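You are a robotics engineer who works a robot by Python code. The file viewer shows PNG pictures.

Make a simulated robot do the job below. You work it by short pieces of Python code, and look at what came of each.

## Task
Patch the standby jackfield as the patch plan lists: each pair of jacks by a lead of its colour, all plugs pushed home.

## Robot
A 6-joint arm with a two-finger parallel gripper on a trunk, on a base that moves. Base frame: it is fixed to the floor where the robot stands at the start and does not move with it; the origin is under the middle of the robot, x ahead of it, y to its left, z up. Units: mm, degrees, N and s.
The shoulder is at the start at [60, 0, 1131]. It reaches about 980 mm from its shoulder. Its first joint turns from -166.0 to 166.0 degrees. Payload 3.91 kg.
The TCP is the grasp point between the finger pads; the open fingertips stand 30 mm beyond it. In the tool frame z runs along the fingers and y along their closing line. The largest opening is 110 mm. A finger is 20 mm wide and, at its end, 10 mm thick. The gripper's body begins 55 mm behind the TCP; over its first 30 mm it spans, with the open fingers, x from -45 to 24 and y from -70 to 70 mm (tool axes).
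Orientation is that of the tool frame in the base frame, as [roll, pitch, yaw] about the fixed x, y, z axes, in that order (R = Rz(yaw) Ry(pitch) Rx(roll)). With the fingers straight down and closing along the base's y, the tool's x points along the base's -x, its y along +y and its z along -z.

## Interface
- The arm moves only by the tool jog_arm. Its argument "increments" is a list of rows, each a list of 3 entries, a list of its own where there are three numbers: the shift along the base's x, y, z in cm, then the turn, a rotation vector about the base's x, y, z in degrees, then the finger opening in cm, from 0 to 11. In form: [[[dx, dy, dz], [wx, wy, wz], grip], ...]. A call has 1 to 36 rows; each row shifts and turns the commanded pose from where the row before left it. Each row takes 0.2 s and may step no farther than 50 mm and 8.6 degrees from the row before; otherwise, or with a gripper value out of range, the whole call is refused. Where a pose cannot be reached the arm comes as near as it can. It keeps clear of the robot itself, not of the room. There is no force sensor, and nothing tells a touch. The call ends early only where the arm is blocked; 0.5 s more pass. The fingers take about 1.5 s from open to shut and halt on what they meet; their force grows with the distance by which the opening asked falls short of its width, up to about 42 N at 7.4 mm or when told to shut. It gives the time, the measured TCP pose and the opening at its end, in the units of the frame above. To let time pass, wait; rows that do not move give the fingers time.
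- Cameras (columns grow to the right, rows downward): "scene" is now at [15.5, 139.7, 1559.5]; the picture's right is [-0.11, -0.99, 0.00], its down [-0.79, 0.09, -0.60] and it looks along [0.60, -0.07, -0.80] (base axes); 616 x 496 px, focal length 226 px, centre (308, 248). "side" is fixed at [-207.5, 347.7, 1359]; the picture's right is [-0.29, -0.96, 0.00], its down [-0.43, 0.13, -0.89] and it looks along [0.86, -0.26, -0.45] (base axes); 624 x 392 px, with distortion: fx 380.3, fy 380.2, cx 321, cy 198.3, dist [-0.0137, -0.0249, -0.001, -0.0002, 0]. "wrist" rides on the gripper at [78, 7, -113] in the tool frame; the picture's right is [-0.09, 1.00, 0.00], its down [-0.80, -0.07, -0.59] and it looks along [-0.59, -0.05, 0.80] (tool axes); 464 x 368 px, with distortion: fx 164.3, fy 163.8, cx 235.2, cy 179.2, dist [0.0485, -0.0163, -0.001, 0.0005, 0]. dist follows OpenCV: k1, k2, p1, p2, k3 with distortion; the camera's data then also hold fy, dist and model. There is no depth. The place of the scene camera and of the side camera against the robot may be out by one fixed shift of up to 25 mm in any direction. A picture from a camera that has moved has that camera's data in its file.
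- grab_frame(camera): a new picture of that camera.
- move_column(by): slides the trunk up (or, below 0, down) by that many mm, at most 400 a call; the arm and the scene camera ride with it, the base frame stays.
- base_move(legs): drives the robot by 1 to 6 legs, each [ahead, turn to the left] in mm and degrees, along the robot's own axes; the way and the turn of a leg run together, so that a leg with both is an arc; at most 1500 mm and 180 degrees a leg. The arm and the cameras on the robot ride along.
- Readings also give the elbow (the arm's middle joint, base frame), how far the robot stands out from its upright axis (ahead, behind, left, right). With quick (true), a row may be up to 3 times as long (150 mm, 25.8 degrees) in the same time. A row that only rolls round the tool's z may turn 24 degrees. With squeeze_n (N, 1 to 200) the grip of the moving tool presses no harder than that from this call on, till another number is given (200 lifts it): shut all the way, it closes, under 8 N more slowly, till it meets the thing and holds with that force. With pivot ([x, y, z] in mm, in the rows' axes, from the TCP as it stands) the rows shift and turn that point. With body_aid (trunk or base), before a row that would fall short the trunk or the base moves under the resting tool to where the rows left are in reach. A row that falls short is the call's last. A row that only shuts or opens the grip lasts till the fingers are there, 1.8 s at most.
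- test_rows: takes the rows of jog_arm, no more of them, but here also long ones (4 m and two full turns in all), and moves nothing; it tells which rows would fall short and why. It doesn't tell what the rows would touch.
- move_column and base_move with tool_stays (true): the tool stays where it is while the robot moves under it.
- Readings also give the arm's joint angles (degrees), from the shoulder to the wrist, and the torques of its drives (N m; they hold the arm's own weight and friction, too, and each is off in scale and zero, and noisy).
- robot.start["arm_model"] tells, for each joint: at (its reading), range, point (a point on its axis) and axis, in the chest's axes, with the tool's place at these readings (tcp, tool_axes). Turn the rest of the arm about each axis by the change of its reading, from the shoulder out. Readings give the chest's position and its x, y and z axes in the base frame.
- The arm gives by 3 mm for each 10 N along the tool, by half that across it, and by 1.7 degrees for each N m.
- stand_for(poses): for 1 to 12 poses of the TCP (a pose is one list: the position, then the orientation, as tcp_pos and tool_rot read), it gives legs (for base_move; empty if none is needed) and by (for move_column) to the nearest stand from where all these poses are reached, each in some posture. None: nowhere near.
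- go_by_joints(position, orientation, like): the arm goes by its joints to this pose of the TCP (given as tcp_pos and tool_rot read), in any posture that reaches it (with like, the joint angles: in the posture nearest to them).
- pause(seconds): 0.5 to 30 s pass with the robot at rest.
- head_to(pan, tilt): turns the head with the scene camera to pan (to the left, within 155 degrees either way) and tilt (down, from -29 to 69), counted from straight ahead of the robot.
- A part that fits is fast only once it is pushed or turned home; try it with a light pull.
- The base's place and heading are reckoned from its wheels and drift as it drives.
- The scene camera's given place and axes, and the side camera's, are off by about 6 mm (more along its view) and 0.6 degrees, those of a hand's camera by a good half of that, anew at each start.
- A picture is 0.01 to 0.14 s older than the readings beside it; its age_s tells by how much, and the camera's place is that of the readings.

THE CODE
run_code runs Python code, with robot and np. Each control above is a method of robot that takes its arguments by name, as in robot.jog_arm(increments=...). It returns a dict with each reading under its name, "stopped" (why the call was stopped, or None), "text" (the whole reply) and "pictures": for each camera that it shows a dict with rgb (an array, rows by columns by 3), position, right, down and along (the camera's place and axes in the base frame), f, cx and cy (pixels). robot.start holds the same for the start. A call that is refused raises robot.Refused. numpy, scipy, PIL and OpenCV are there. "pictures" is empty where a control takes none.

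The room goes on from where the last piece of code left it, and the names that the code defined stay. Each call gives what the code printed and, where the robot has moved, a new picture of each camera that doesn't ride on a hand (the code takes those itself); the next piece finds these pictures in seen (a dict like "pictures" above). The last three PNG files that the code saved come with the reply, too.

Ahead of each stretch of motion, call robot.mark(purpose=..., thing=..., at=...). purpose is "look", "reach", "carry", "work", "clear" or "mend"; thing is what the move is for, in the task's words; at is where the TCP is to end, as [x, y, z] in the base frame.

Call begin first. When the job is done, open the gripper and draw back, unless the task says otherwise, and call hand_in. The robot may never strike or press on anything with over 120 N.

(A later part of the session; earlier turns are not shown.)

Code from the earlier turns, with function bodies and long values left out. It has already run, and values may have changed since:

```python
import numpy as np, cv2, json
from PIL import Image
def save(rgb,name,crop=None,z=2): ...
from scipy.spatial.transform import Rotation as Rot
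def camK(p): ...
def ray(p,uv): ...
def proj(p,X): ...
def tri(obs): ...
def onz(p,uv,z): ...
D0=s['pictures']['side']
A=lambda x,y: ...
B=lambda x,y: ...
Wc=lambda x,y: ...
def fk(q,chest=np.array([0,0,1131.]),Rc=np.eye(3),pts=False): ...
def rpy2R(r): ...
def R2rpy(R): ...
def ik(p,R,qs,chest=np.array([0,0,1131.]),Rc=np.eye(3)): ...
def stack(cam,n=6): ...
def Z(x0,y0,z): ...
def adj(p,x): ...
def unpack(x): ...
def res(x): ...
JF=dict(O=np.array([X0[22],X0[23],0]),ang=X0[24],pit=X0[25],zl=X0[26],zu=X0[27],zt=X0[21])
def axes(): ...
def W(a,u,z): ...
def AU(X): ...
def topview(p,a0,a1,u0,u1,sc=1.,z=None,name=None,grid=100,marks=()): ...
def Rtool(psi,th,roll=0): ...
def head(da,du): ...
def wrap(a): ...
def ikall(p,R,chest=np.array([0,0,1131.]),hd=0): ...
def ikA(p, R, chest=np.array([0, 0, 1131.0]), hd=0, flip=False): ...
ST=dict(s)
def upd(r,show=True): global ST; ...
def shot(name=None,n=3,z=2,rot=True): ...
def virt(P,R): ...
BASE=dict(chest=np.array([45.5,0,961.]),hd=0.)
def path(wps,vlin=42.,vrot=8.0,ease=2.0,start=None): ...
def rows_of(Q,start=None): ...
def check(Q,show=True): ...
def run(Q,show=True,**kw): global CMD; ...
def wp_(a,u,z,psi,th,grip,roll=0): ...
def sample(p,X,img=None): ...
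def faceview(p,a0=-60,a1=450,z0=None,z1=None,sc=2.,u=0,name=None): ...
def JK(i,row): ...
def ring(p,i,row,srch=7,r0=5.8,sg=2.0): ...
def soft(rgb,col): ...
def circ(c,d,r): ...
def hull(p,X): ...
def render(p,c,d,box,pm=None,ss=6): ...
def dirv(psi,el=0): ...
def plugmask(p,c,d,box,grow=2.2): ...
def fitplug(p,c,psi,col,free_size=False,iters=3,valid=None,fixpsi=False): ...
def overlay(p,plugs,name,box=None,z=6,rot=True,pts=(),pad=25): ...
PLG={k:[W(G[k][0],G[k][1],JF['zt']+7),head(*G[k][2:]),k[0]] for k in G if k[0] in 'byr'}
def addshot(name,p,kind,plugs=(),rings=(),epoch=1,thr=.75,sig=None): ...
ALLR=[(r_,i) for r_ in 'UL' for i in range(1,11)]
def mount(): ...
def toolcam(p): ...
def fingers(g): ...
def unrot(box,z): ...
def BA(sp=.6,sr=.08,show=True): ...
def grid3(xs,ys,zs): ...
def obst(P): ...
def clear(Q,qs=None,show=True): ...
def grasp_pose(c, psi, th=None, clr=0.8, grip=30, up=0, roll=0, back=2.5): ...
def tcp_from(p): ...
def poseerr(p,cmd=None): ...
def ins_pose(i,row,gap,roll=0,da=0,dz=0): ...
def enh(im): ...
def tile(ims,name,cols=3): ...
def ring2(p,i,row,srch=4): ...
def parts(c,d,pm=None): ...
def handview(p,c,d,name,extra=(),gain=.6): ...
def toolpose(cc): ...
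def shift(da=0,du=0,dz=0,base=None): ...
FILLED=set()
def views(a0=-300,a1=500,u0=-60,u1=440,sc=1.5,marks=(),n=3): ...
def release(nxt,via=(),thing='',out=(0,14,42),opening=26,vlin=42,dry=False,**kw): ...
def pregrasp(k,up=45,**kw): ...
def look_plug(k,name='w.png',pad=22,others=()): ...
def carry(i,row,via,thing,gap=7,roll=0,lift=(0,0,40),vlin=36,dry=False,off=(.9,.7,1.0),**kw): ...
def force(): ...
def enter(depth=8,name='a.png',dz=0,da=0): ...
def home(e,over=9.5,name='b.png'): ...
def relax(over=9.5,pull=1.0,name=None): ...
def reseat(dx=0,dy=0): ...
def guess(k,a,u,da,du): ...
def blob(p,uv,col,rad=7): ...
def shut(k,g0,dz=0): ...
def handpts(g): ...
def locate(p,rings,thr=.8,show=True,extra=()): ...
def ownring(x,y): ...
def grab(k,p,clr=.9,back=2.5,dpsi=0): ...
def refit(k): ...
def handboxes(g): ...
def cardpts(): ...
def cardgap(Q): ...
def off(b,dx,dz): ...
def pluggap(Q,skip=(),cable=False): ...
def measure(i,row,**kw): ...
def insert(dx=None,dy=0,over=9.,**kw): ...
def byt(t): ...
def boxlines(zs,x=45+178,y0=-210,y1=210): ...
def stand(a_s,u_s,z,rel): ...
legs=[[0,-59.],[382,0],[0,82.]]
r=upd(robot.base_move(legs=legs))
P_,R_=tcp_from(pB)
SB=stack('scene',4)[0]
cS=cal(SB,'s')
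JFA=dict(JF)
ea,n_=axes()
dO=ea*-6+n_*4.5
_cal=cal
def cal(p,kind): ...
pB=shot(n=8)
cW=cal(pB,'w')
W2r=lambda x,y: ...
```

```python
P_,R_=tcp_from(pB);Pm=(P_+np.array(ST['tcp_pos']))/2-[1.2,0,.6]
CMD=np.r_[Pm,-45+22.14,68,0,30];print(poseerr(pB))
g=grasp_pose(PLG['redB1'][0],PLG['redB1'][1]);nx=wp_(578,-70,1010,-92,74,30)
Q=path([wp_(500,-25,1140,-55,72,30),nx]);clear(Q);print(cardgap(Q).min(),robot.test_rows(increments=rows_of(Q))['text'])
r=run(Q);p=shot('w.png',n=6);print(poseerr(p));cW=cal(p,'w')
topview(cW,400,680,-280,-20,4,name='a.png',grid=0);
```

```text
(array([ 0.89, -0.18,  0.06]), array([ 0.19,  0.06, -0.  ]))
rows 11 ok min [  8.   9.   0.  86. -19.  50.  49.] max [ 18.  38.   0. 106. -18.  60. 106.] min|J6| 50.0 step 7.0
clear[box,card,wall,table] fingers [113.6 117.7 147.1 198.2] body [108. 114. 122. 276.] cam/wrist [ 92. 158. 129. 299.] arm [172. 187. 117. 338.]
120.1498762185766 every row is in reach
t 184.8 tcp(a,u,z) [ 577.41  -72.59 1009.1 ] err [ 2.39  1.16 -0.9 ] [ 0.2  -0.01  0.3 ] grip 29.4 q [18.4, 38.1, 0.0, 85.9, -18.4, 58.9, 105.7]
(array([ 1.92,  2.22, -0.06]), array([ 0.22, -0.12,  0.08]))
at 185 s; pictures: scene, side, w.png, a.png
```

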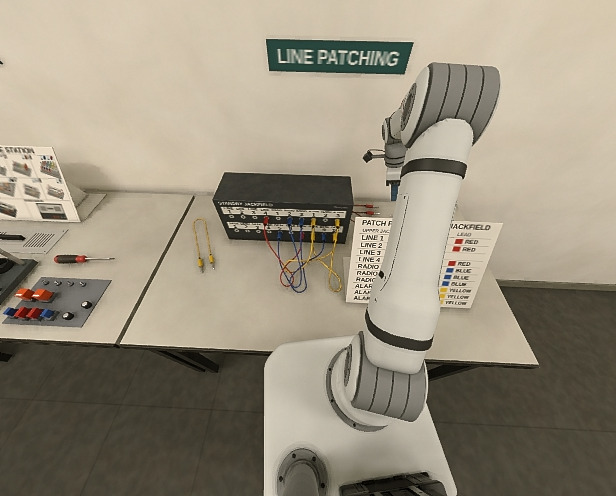

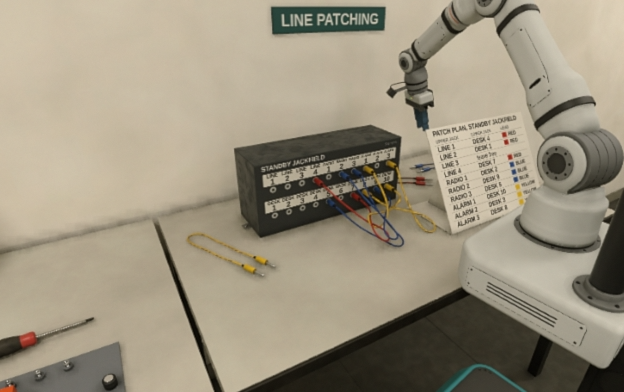

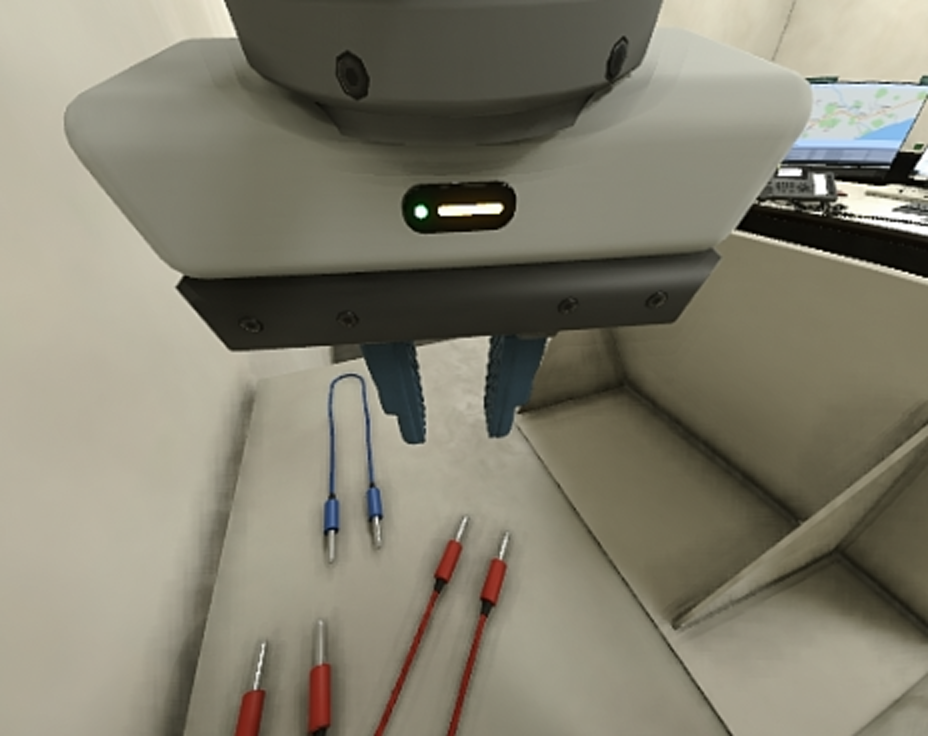

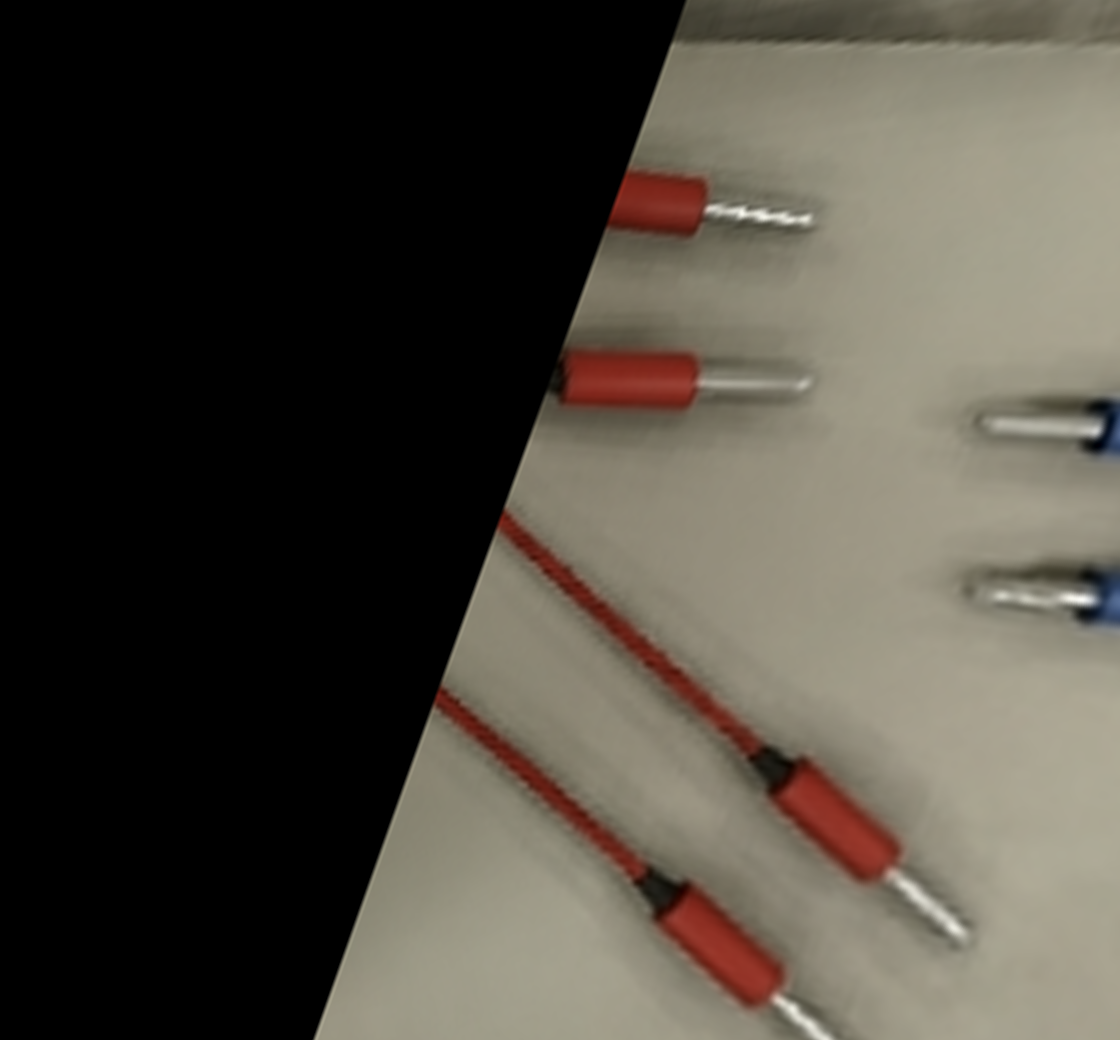

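```python
import inspect
print(CMD, FILLED)
print({k:v for k,v in PLG.items()})
Sx,Dx=views()
```

```text
[ 896.71 -340.96 1010.    -92.     74.      0.     30.  ] {('L', 9), ('U', 8), ('L', 5), ('U', 4), ('L', 8), ('U', 7), ('U', 10), ('L', 7), ('L', 10), ('U', 6)}
{'blueM1': [array([ 644.74, -133.72,  786.64]), -72.3, 'b'], 'blueM2': [array([ 613.7 , -130.36,  786.64]), np.float64(-66.35526453596343), 'b'], 'yelM1': [array([ 576.8 , -227.02,  786.64]), np.float64(-137.73415259514871), 'y'], 'yelM2': [array([ 485.81, -153.07,  786.64]), np.float64(-123.43248409681294), 'y'], 'yelF1': [array([ 461.46, -215.7 ,  786.64]), np.float64(-131.1481364177356), 'y'], 'yelF2': [array([367.84,   0.33, 786.64]), np.float64(-105.36043643941044), 'y'], 'blueF1': [array([463.55,  57.42, 786.64]), np.float64(123.16895128420511), 'b'], 'blueF2': [array([295.37, 278.65, 786.64]), np.float64(113.41802410953969), 'b'], 'yelL1': [array([549.68, 298.35, 786.64]), np.float64(-143.13390748919065), 'y'], 'yelL2': [array([576.19, 266.13, 786.64]), np.float64(-143.13390748919065), 'y'], 'redL1': [array([830.18, 418.88, 786.64]), np.float64(31.599165456764325), 'r'], 'redL2': [array([567.3 , 135.61, 786.64]), np.float64(84.21434545139523), 'r'], 'redB1': [array([ 872.26, -347.66,  786.64]), np.float64(-119.70550826960203), 'r'], 'redB2': [array([ 908.58, -368.29,  786.64]), np.float64(-119.98695479367717), 'r'], 'redC1': [array([1002.24, -293.39,  786.64]), np.float64(-79.07491468712932), 'r'], 'blueB1': [array([ 979.02, -435.55,  786.64]), np.float64(101.1113192186731), 'b'], 'blueB2': [array([1019.72, -427.72,  786.64]), np.float64(101.80969603205759), 'b'], 'fe': [array([458.49, 263.52, 786.64]), np.float64(114.39399219500427), 'f'], 'redC2': [array([1045.68, -285.04,  786.64]), np.float64(-85.69452182343097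), 'r']}
at 185 s; pictures: a.png, b.png
```

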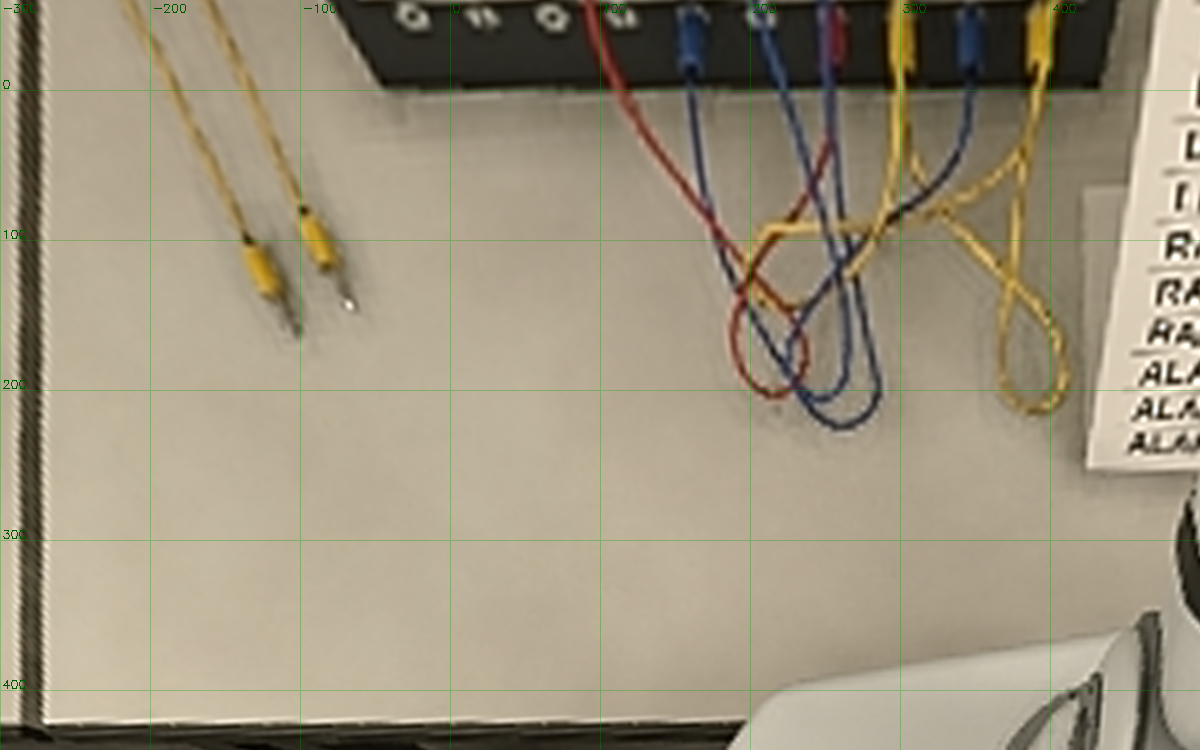

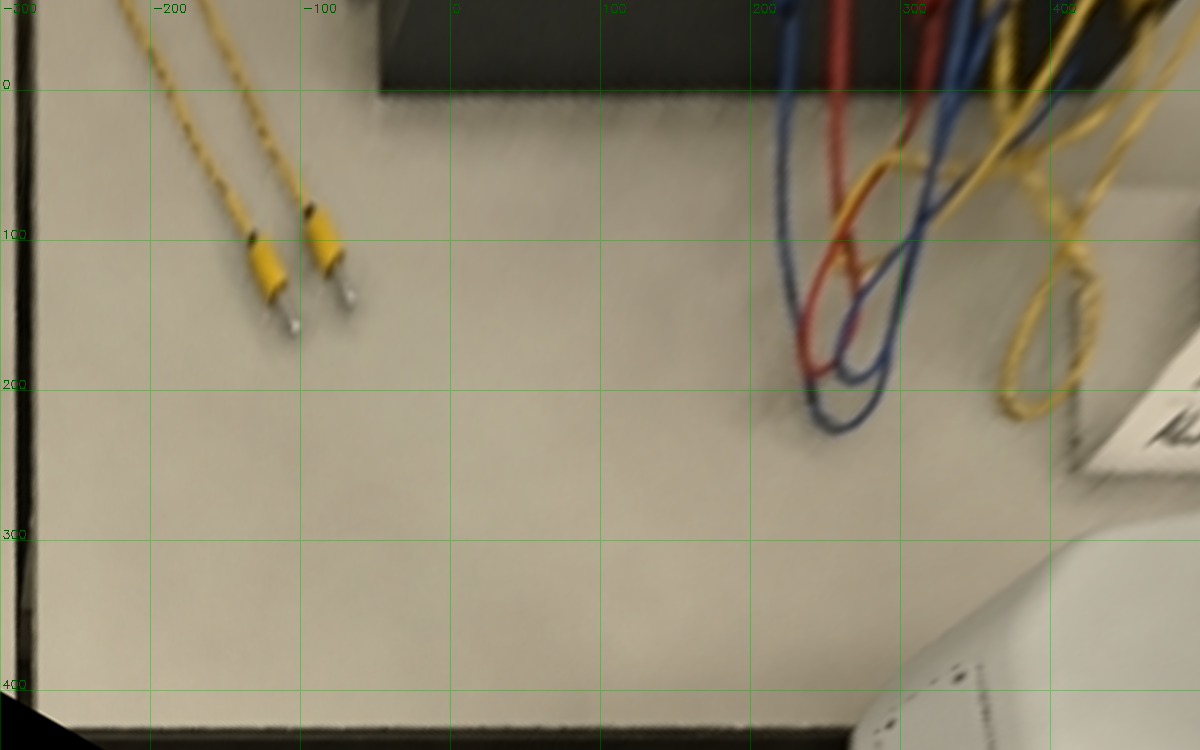

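```python
p=shot('w.png',n=4,z=3)
c_=cal(p,'w')
topview(c_,300,960,-290,60,2.0,name='a.png')
topview(Sx,300,960,-290,60,2.0,name='b.png')
for th in(68,72,76):
  for k in('redB1','redB2'):
    g=pregrasp(k,up=0,th=th);print(k,th,AU(g[:3]));clear([g]);print('card',cardgap([g]))
print(head(0,-1),head(1,0),head(0,1))
```

```text
redB1 68 [571.45 -51.65 812.6 ]
rows 1 ok min [ 17.  59.   0.  83. -22.  54. 140.] max [ 17.  59.   0.  83. -22.  54. 140.] min|J6| 54.0 step 0
clear[box,card,wall,table] fingers [ 81.  196.9 159.6   0.8] body [ 47. 161. 126.  74.] cam/wrist [ 20. 161.  94.  89.] arm [ 16.  82.  98. 163.]
card [160.12]
redB2 68 [599.8  -82.39 812.6 ]
rows 1 ok min [ 19.  63.   0.  73. -22.  58. 137.] max [ 19.  63.   0.  73. -22.  58. 137.] min|J6| 58.0 step 0
clear[box,card,wall,table] fingers [109.3 224.  128.8   0.8] body [ 75. 188.  95.  74.] cam/wrist [ 49. 191.  63.  89.] arm [ 44.  88.  67. 163.]
card [186.94]
redB1 72 [571.67 -51.44 812.66]
rows 1 ok min [ 18.  57.   0.  85. -20.  50. 138.] max [ 18.  57.   0.  85. -20.  50. 138.] min|J6| 50.0 step 0
clear[box,card,wall,table] fingers [ 83.6 194.2 162.    0.8] body [ 52. 156. 130.  77.] cam/wrist [ 24. 151.  98.  98.] arm [ 27.  81. 107. 168.]
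card [153.8]
redB2 72 [600.02 -82.18 812.66]
rows 1 ok min [ 20.  61.   0.  76. -19.  54. 134.] max [ 20.  61.   0.  76. -19.  54. 134.] min|J6| 54.0 step 0
clear[box,card,wall,table] fingers [111.9 221.2 131.3   0.8] body [ 80. 183. 100.  77.] cam/wrist [ 53. 182.  67.  98.] arm [ 55.  89.  77. 168.]
card [180.31]
redB1 76 [572.26 -50.89 812.57]
rows 1 ok min [ 19.  56.   0.  87. -17.  46. 135.] max [ 19.  56.   0.  87. -17.  46. 135.] min|J6| 46.0 step 0
clear[box,card,wall,table] fingers [ 86.8 191.3 164.9   0.8] body [ 57. 151. 135.  80.] cam/wrist [ 30. 141. 103. 106.] arm [ 38.  77. 117. 171.]
card [147.4]
redB2 76 [600.62 -81.63 812.57]
rows 1 ok min [ 21.  60.   0.  78. -16.  51. 131.] max [ 21.  60.   0.  78. -16.  51. 131.] min|J6| 51.0 step 0
clear[box,card,wall,table] fingers [115.  218.3 134.2   0.8] body [ 85. 178. 105.  80.] cam/wrist [ 58. 172.  72. 106.] arm [ 66.  88.  86. 171.]
card [173.83]
13.084059720984069 -76.91594027901593 -166.91594027901593
at 185 s; pictures: w.png, a.png, b.png
```

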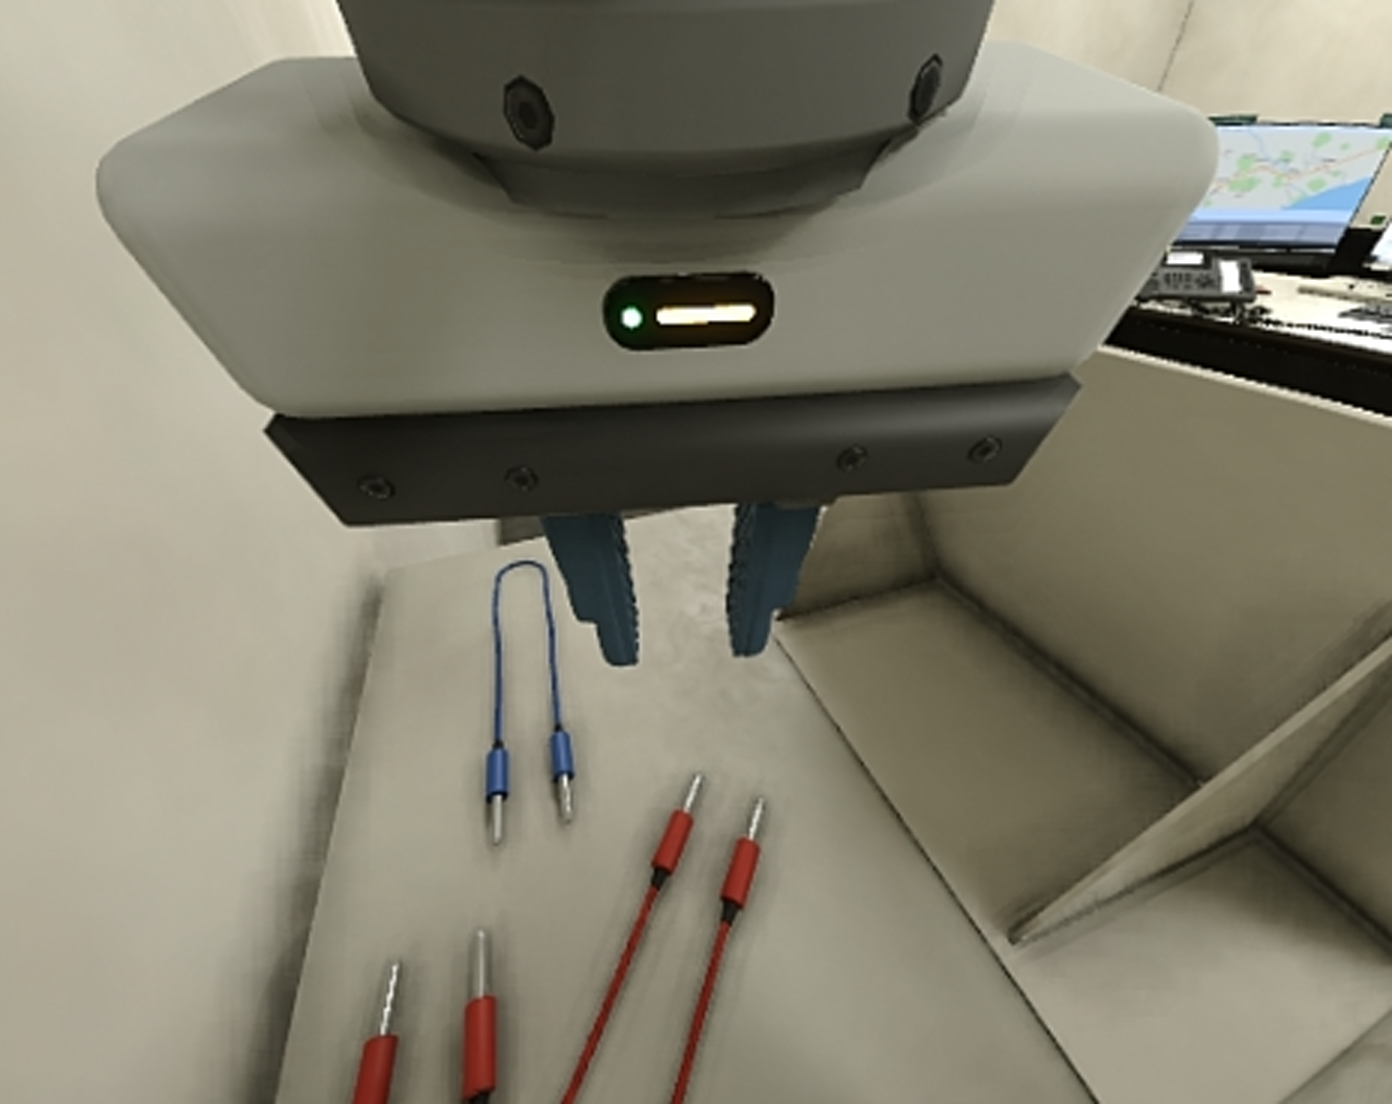

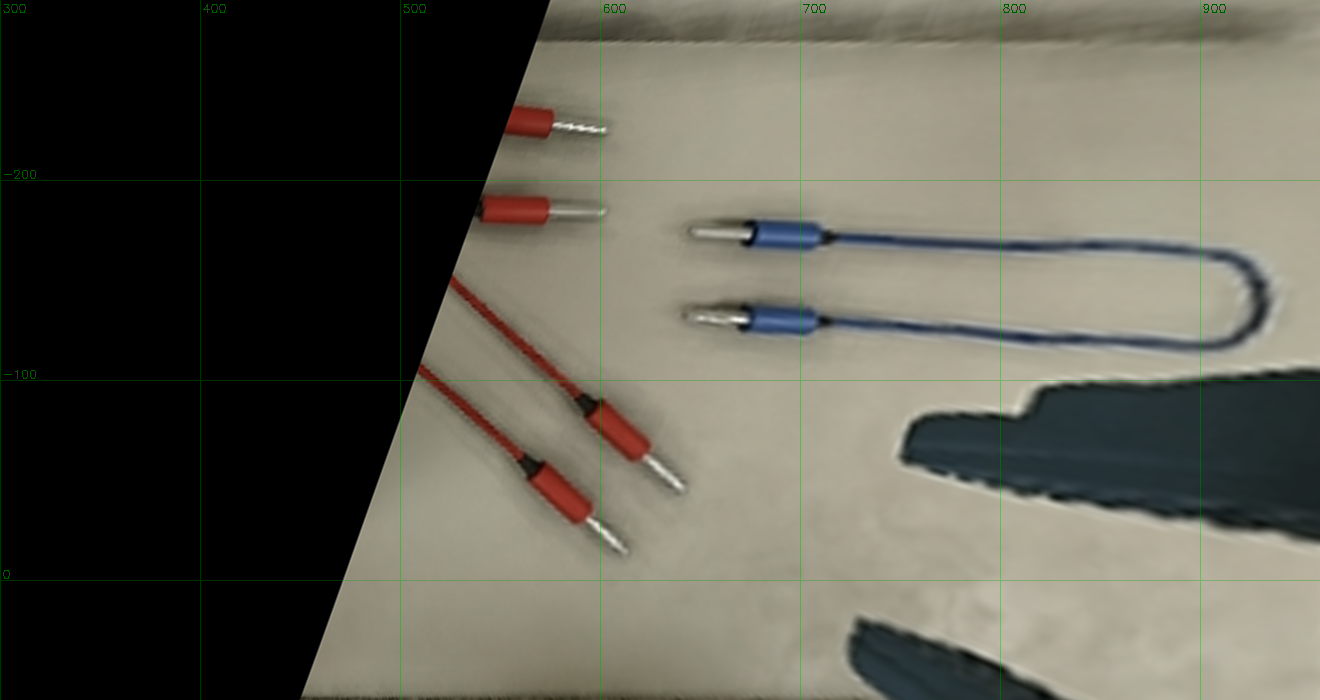

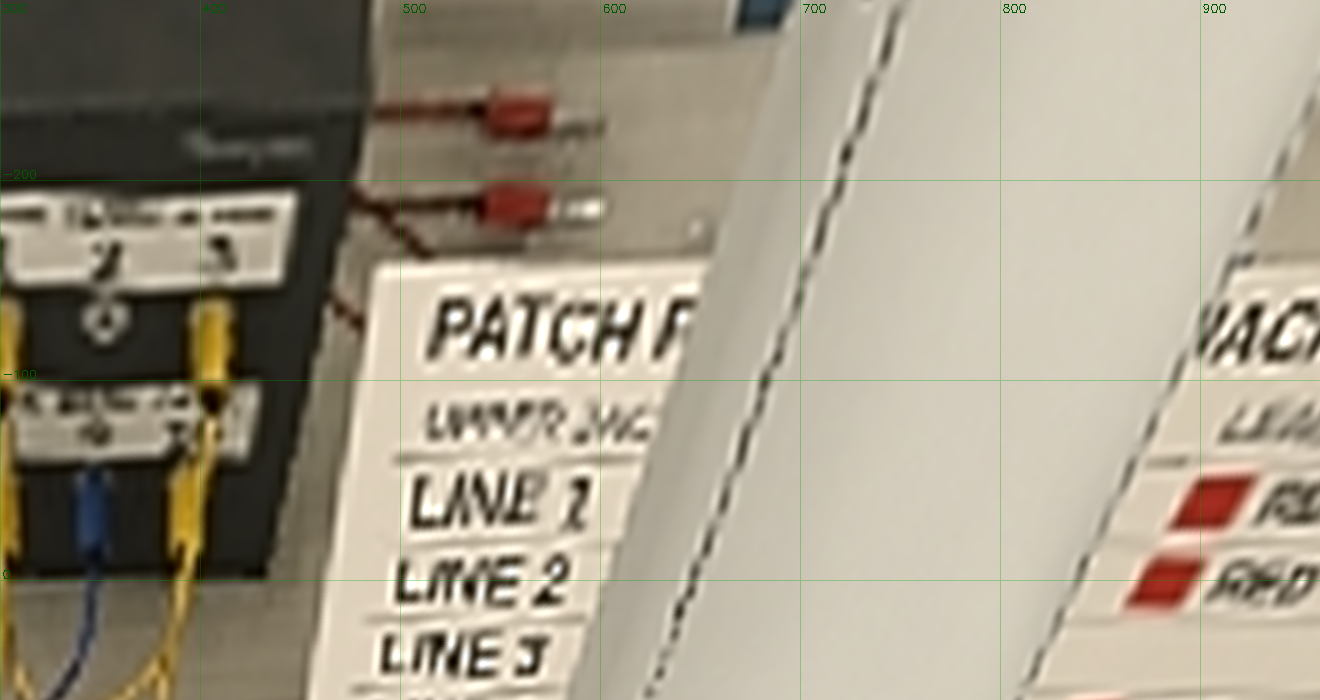

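```python
k='redB2'
g=pregrasp(k,up=45,th=68)
Q=path([g],vlin=36);o=clear(Q);print(cardgap(Q).min())
robot.mark(purpose='reach',thing='red lead, plug for DESK 4',at=(g[:3]-[0,0,45]).round().tolist())
run(Q);p=look_plug(k,others=('redB1',))
topview(cal(p,'w'),450,750,-200,60,4.0,name='a.png')
```

```text
rows 7 ok min [ 18.  39.   0.  75. -21.  59. 108.] max [ 19.  58.   0.  86. -19.  61. 135.] min|J6| 59.0 step 6.0
clear[box,card,wall,table] fingers [103.  132.1 128.8  45.8] body [ 73. 114.  95. 119.] cam/wrist [ 28. 150.  63. 134.] arm [ 58. 112.  67. 208.]
120.12572334589802
t 186.6 tcp(a,u,z) [598.56 -82.77 856.2 ] err [ 0.09  1.3  -1.4 ] [-0.31  0.07  0.12] grip 29.4 q [19.3, 57.9, 0.0, 74.9, -21.2, 61.3, 135.4]
redB2 at [607.08 -74.76 786.64] moved [-0.22  0.61] psi -119.3 was -120.0 rms 0.16
redB1 at [578.88 -44.12 786.64] moved [-0.11  0.55] psi -119.9 was -119.7 rms 0.15
pose err [0.12 1.69 0.62] [-0.18  0.03 -0.02]
at 187 s; pictures: scene, side, w.png, a.png
```

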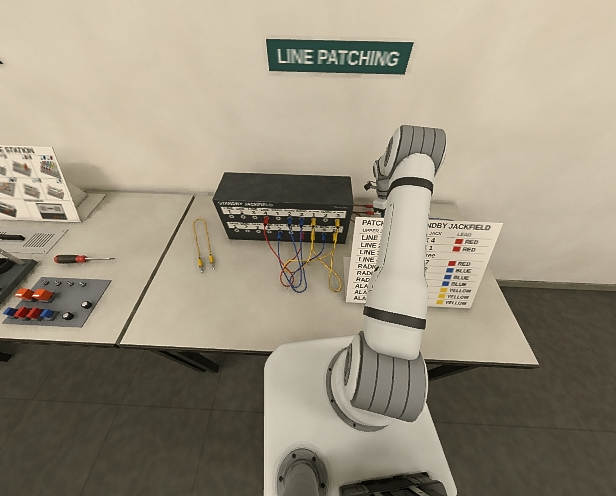

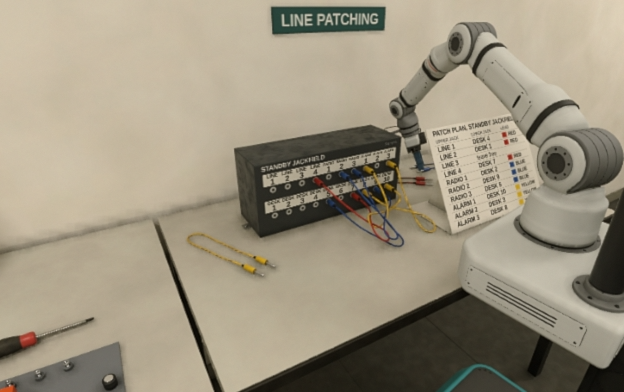

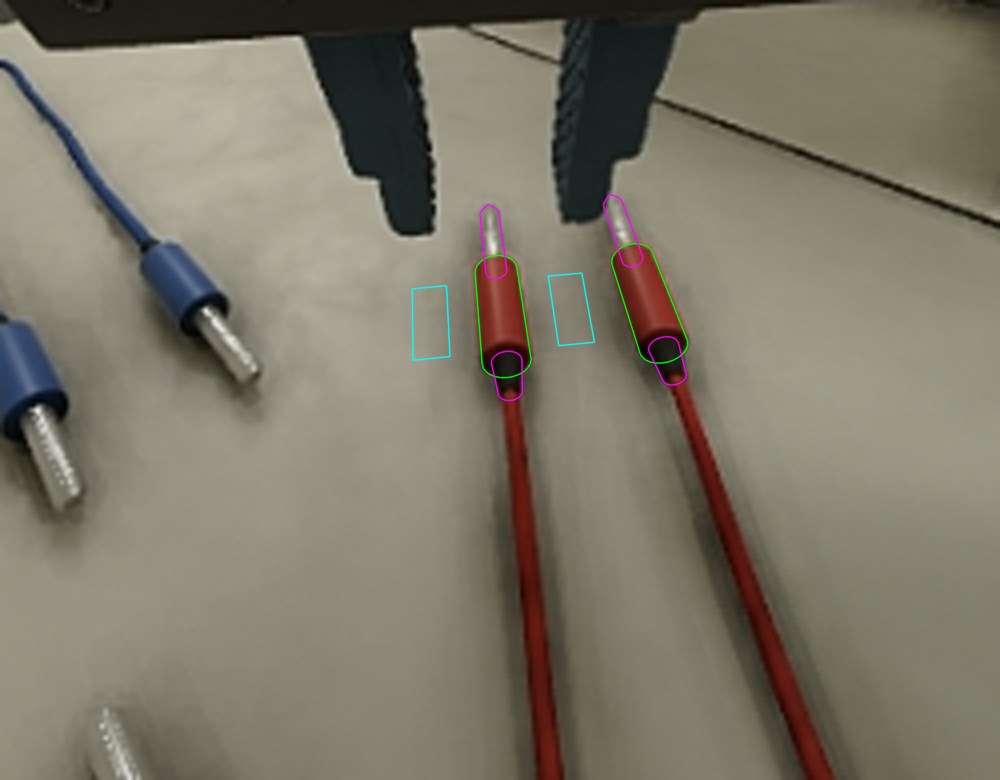

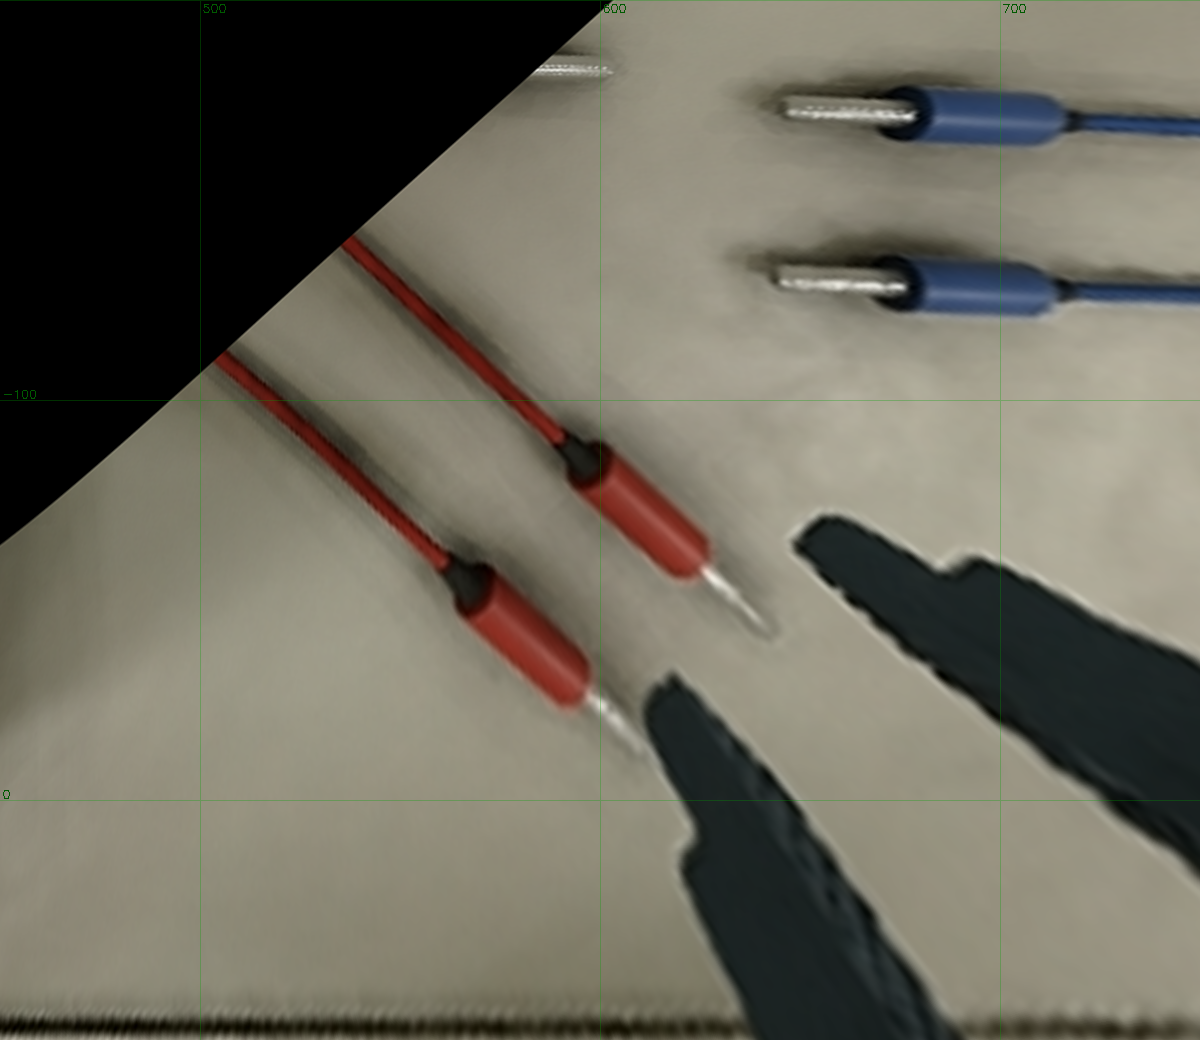

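```python
p=grab('redB2',p)
w=[wp_(612,-70,826,-119,68,0),wp_(665,-30,880,-114,67,0),wp_(668,-40,1000,-102,62,0),wp_(640,-65,1150,-82,53,0)]
Q=path(w,vlin=36);o=clear(Q);print(cardgap(Q).min())
assert o is not None and o[1:].min()>20
robot.mark(purpose='carry',thing='red lead, plug for DESK 4',at=ins_pose(4,'L',-31,-45)[:3].round().tolist())
run(Q);p=shot('w.png',z=2)
Sx=cal(stack('scene',3)[0],'s');Dx=cal(stack('side',3)[0],'d')
im=Dx['rgb'][40:260,330:520];Image.fromarray(im).resize((190*5,220*5),Image.BICUBIC).save('a.png')
im=Sx['rgb'][110:260,320:470];Image.fromarray(im).resize((150*6,150*6),Image.BICUBIC).save('b.png')
```

```text
t 188.5 tcp(a,u,z) [599.63 -82.52 812.2 ] err [1.01 1.84 0.12] [-0.13 -0.03 -0.05] grip 11.7 q [19.4, 62.4, 0.0, 73.8, -22.1, 58.0, 136.3]
pose err [1.72 1.19 0.51] [-0.26 -0.14 -0.12] corner z 0.79
hold [ 0.04  0.   27.99] [ 0.34  0.   27.97]
rows 13 ok min [ 18.  31.   0.  75. -40.  54. 101.] max [ 26.  61.   0.  86. -22.  71. 136.] min|J6| 54.0 step 4.0
clear[box,card,wall,table] fingers [125.3 120.6 145.9   6.2] body [ 81.  88. 101.  80.] cam/wrist [ 53. 116.  70.  95.] arm [ 50.  91.  74. 168.]
94.09501367584922
t 191.5 tcp(a,u,z) [ 640.65  -65.08 1149.2 ] err [ 0.23 -0.61 -0.8 ] [-0.03  0.24  0.12] grip 11.7 q [18.0, 30.7, 0.0, 81.1, -39.5, 70.6, 100.4]
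at 191 s; pictures: scene, side, w.png, a.png, b.png
```

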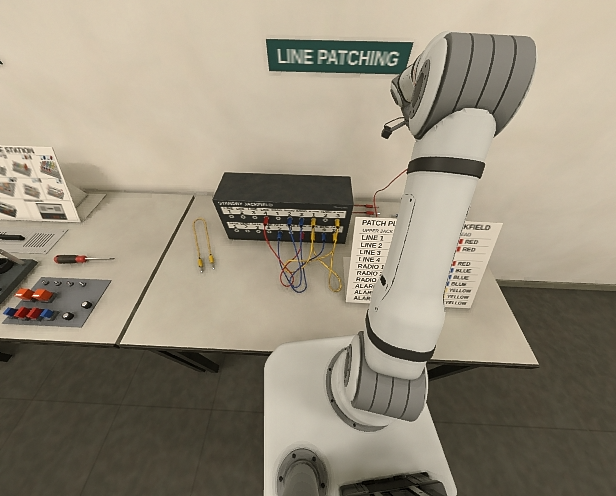

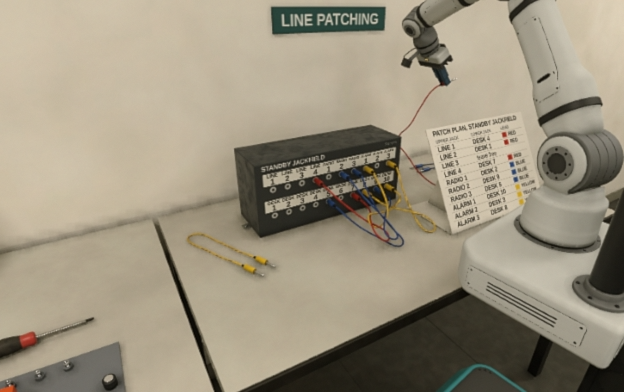

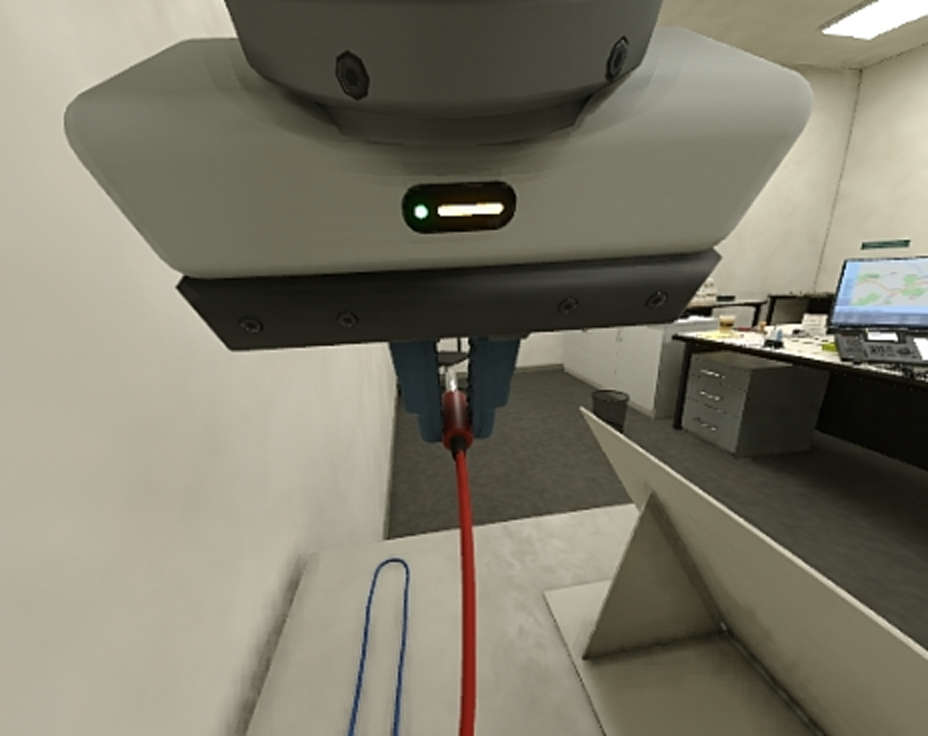

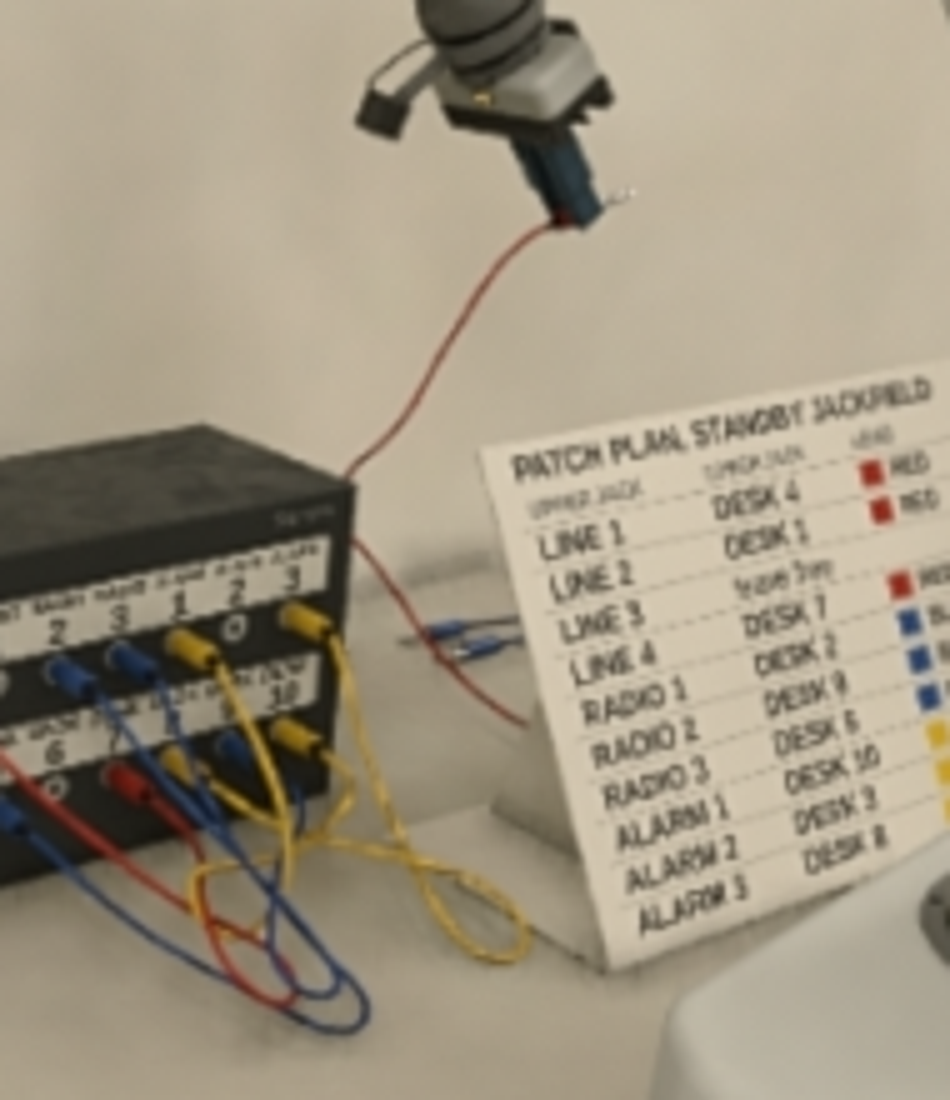

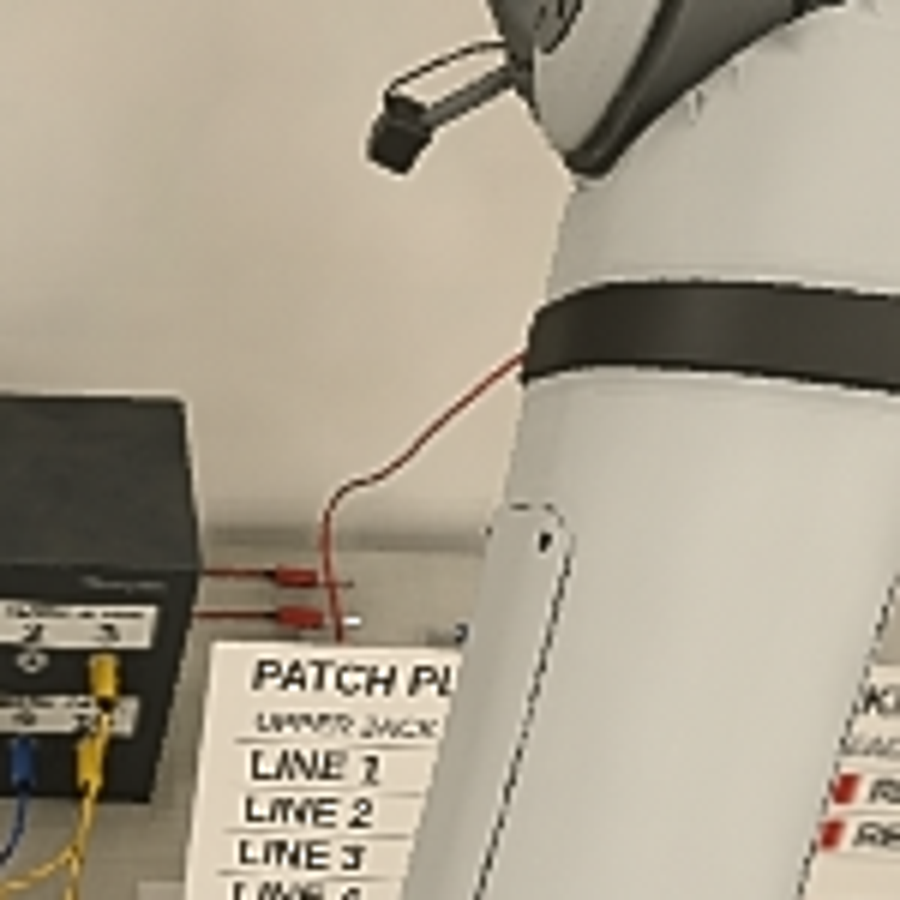

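```python
w=[wp_(628,-55,1320,-52,41,0),wp_(570,-70,1540,-15,26,0),wp_(450,-70,1590,0,24,0),wp_(200,-20,1595,25,24,0),wp_(0,130,1550,45,26,0),wp_(-75,270,1385,58,32,0)]
Q=path(w,vlin=38,ease=3);o=clear(Q)
if o is not None:
    print(check(Q,False)[::3].round())
    r=robot.test_rows(increments=rows_of(Q[:36]));print(r['text'])
print(AU(Sx['position']))
```

```text
rows 37 ok min [-64.  -2.   0.  59. -47.  37.  18.] max [ 18.  30.   0.  97. -18.  70. 100.] min|J6| 37.0 step 10.0
clear[box,card,wall,table] fingers [246.1 174.4 156.6 346.1] body [241. 179. 134. 405.] cam/wrist [193. 216. 143. 396.] arm [277. 265. 129. 350.]
[[ 18.  30.   0.  81. -40.  70. 100.]
 [ 16.  21.   0.  84. -46.  66.  87.]
 [ 16.  12.   0.  83. -47.  58.  68.]
 [ 17.   7.   0.  76. -39.  50.  46.]
 [ 15.   6.   0.  64. -21.  48.  22.]
 [  5.   6.   0.  60. -18.  51.  18.]
 [ -6.   5.   0.  60. -18.  51.  18.]
 [-18.   6.   0.  59. -19.  52.  19.]
 [-29.   5.   0.  60. -22.  52.  22.]
 [-42.   4.   0.  65. -26.  51.  27.]
 [-52.   1.   0.  76. -31.  47.  34.]
 [-60.  -1.   0.  90. -37.  40.  44.]
 [-64.  -2.   0.  97. -41.  37.  50.]]
every row is in reach
[ 305.35  574.17 1512.48]
at 191 s; pictures: scene, side
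```

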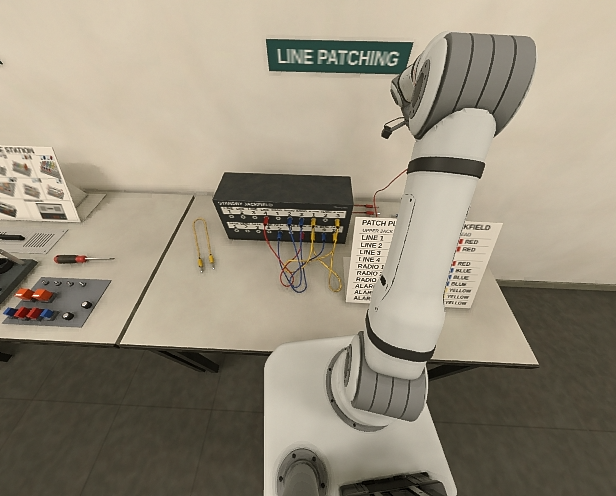

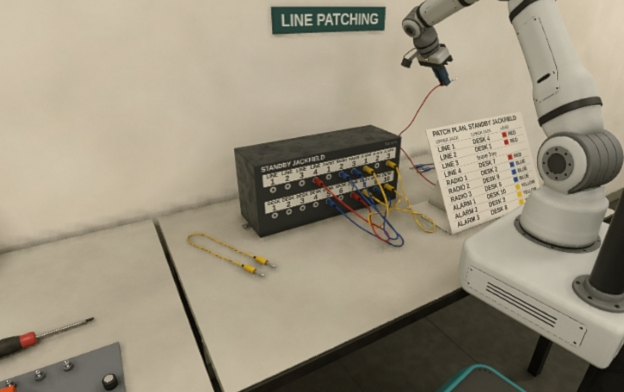

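```python
w=[wp_(628,-55,1320,-52,41,0),wp_(590,-68,1510,-20,28,0),wp_(545,-70,1580,-8,24,0)]
Q=path(w,vlin=38,ease=2.5);o=clear(Q)
robot.mark(purpose='carry',thing='red lead, plug for DESK 4',at=ins_pose(4,'L',-31,-45)[:3].round().tolist())
run(Q)
Sx=cal(stack('scene',1)[0],'s');Dx=cal(stack('side',1)[0],'d')
im=Dx['rgb'][0:220,300:520];Image.fromarray(im).resize((220*4,220*4),Image.BICUBIC).save('a.png')
im=Sx['rgb'][0:260,260:470];Image.fromarray(im).resize((210*4,260*4),Image.BICUBIC).save('b.png')
```

```text
rows 15 ok min [ 16.   6.   0.  60. -47.  47.  17.] max [ 18.  30.   0.  85. -17.  70. 100.] min|J6| 47.0 step 9.0
clear[box,card,wall,table] fingers [246.6 174.7 159.  347. ] body [242. 180. 134. 406.] cam/wrist [194. 216. 144. 397.] arm [277. 266. 129. 350.]
t 194.9 tcp(a,u,z) [ 543.58  -70.6  1579.3 ] err [ 0.26  1.52 -0.7 ] [-0.08  0.31  0.13] grip 11.7 q [16.2, 6.9, 0.0, 60.0, -16.8, 49.2, 16.8]
at 195 s; pictures: scene, side, a.png, b.png
```

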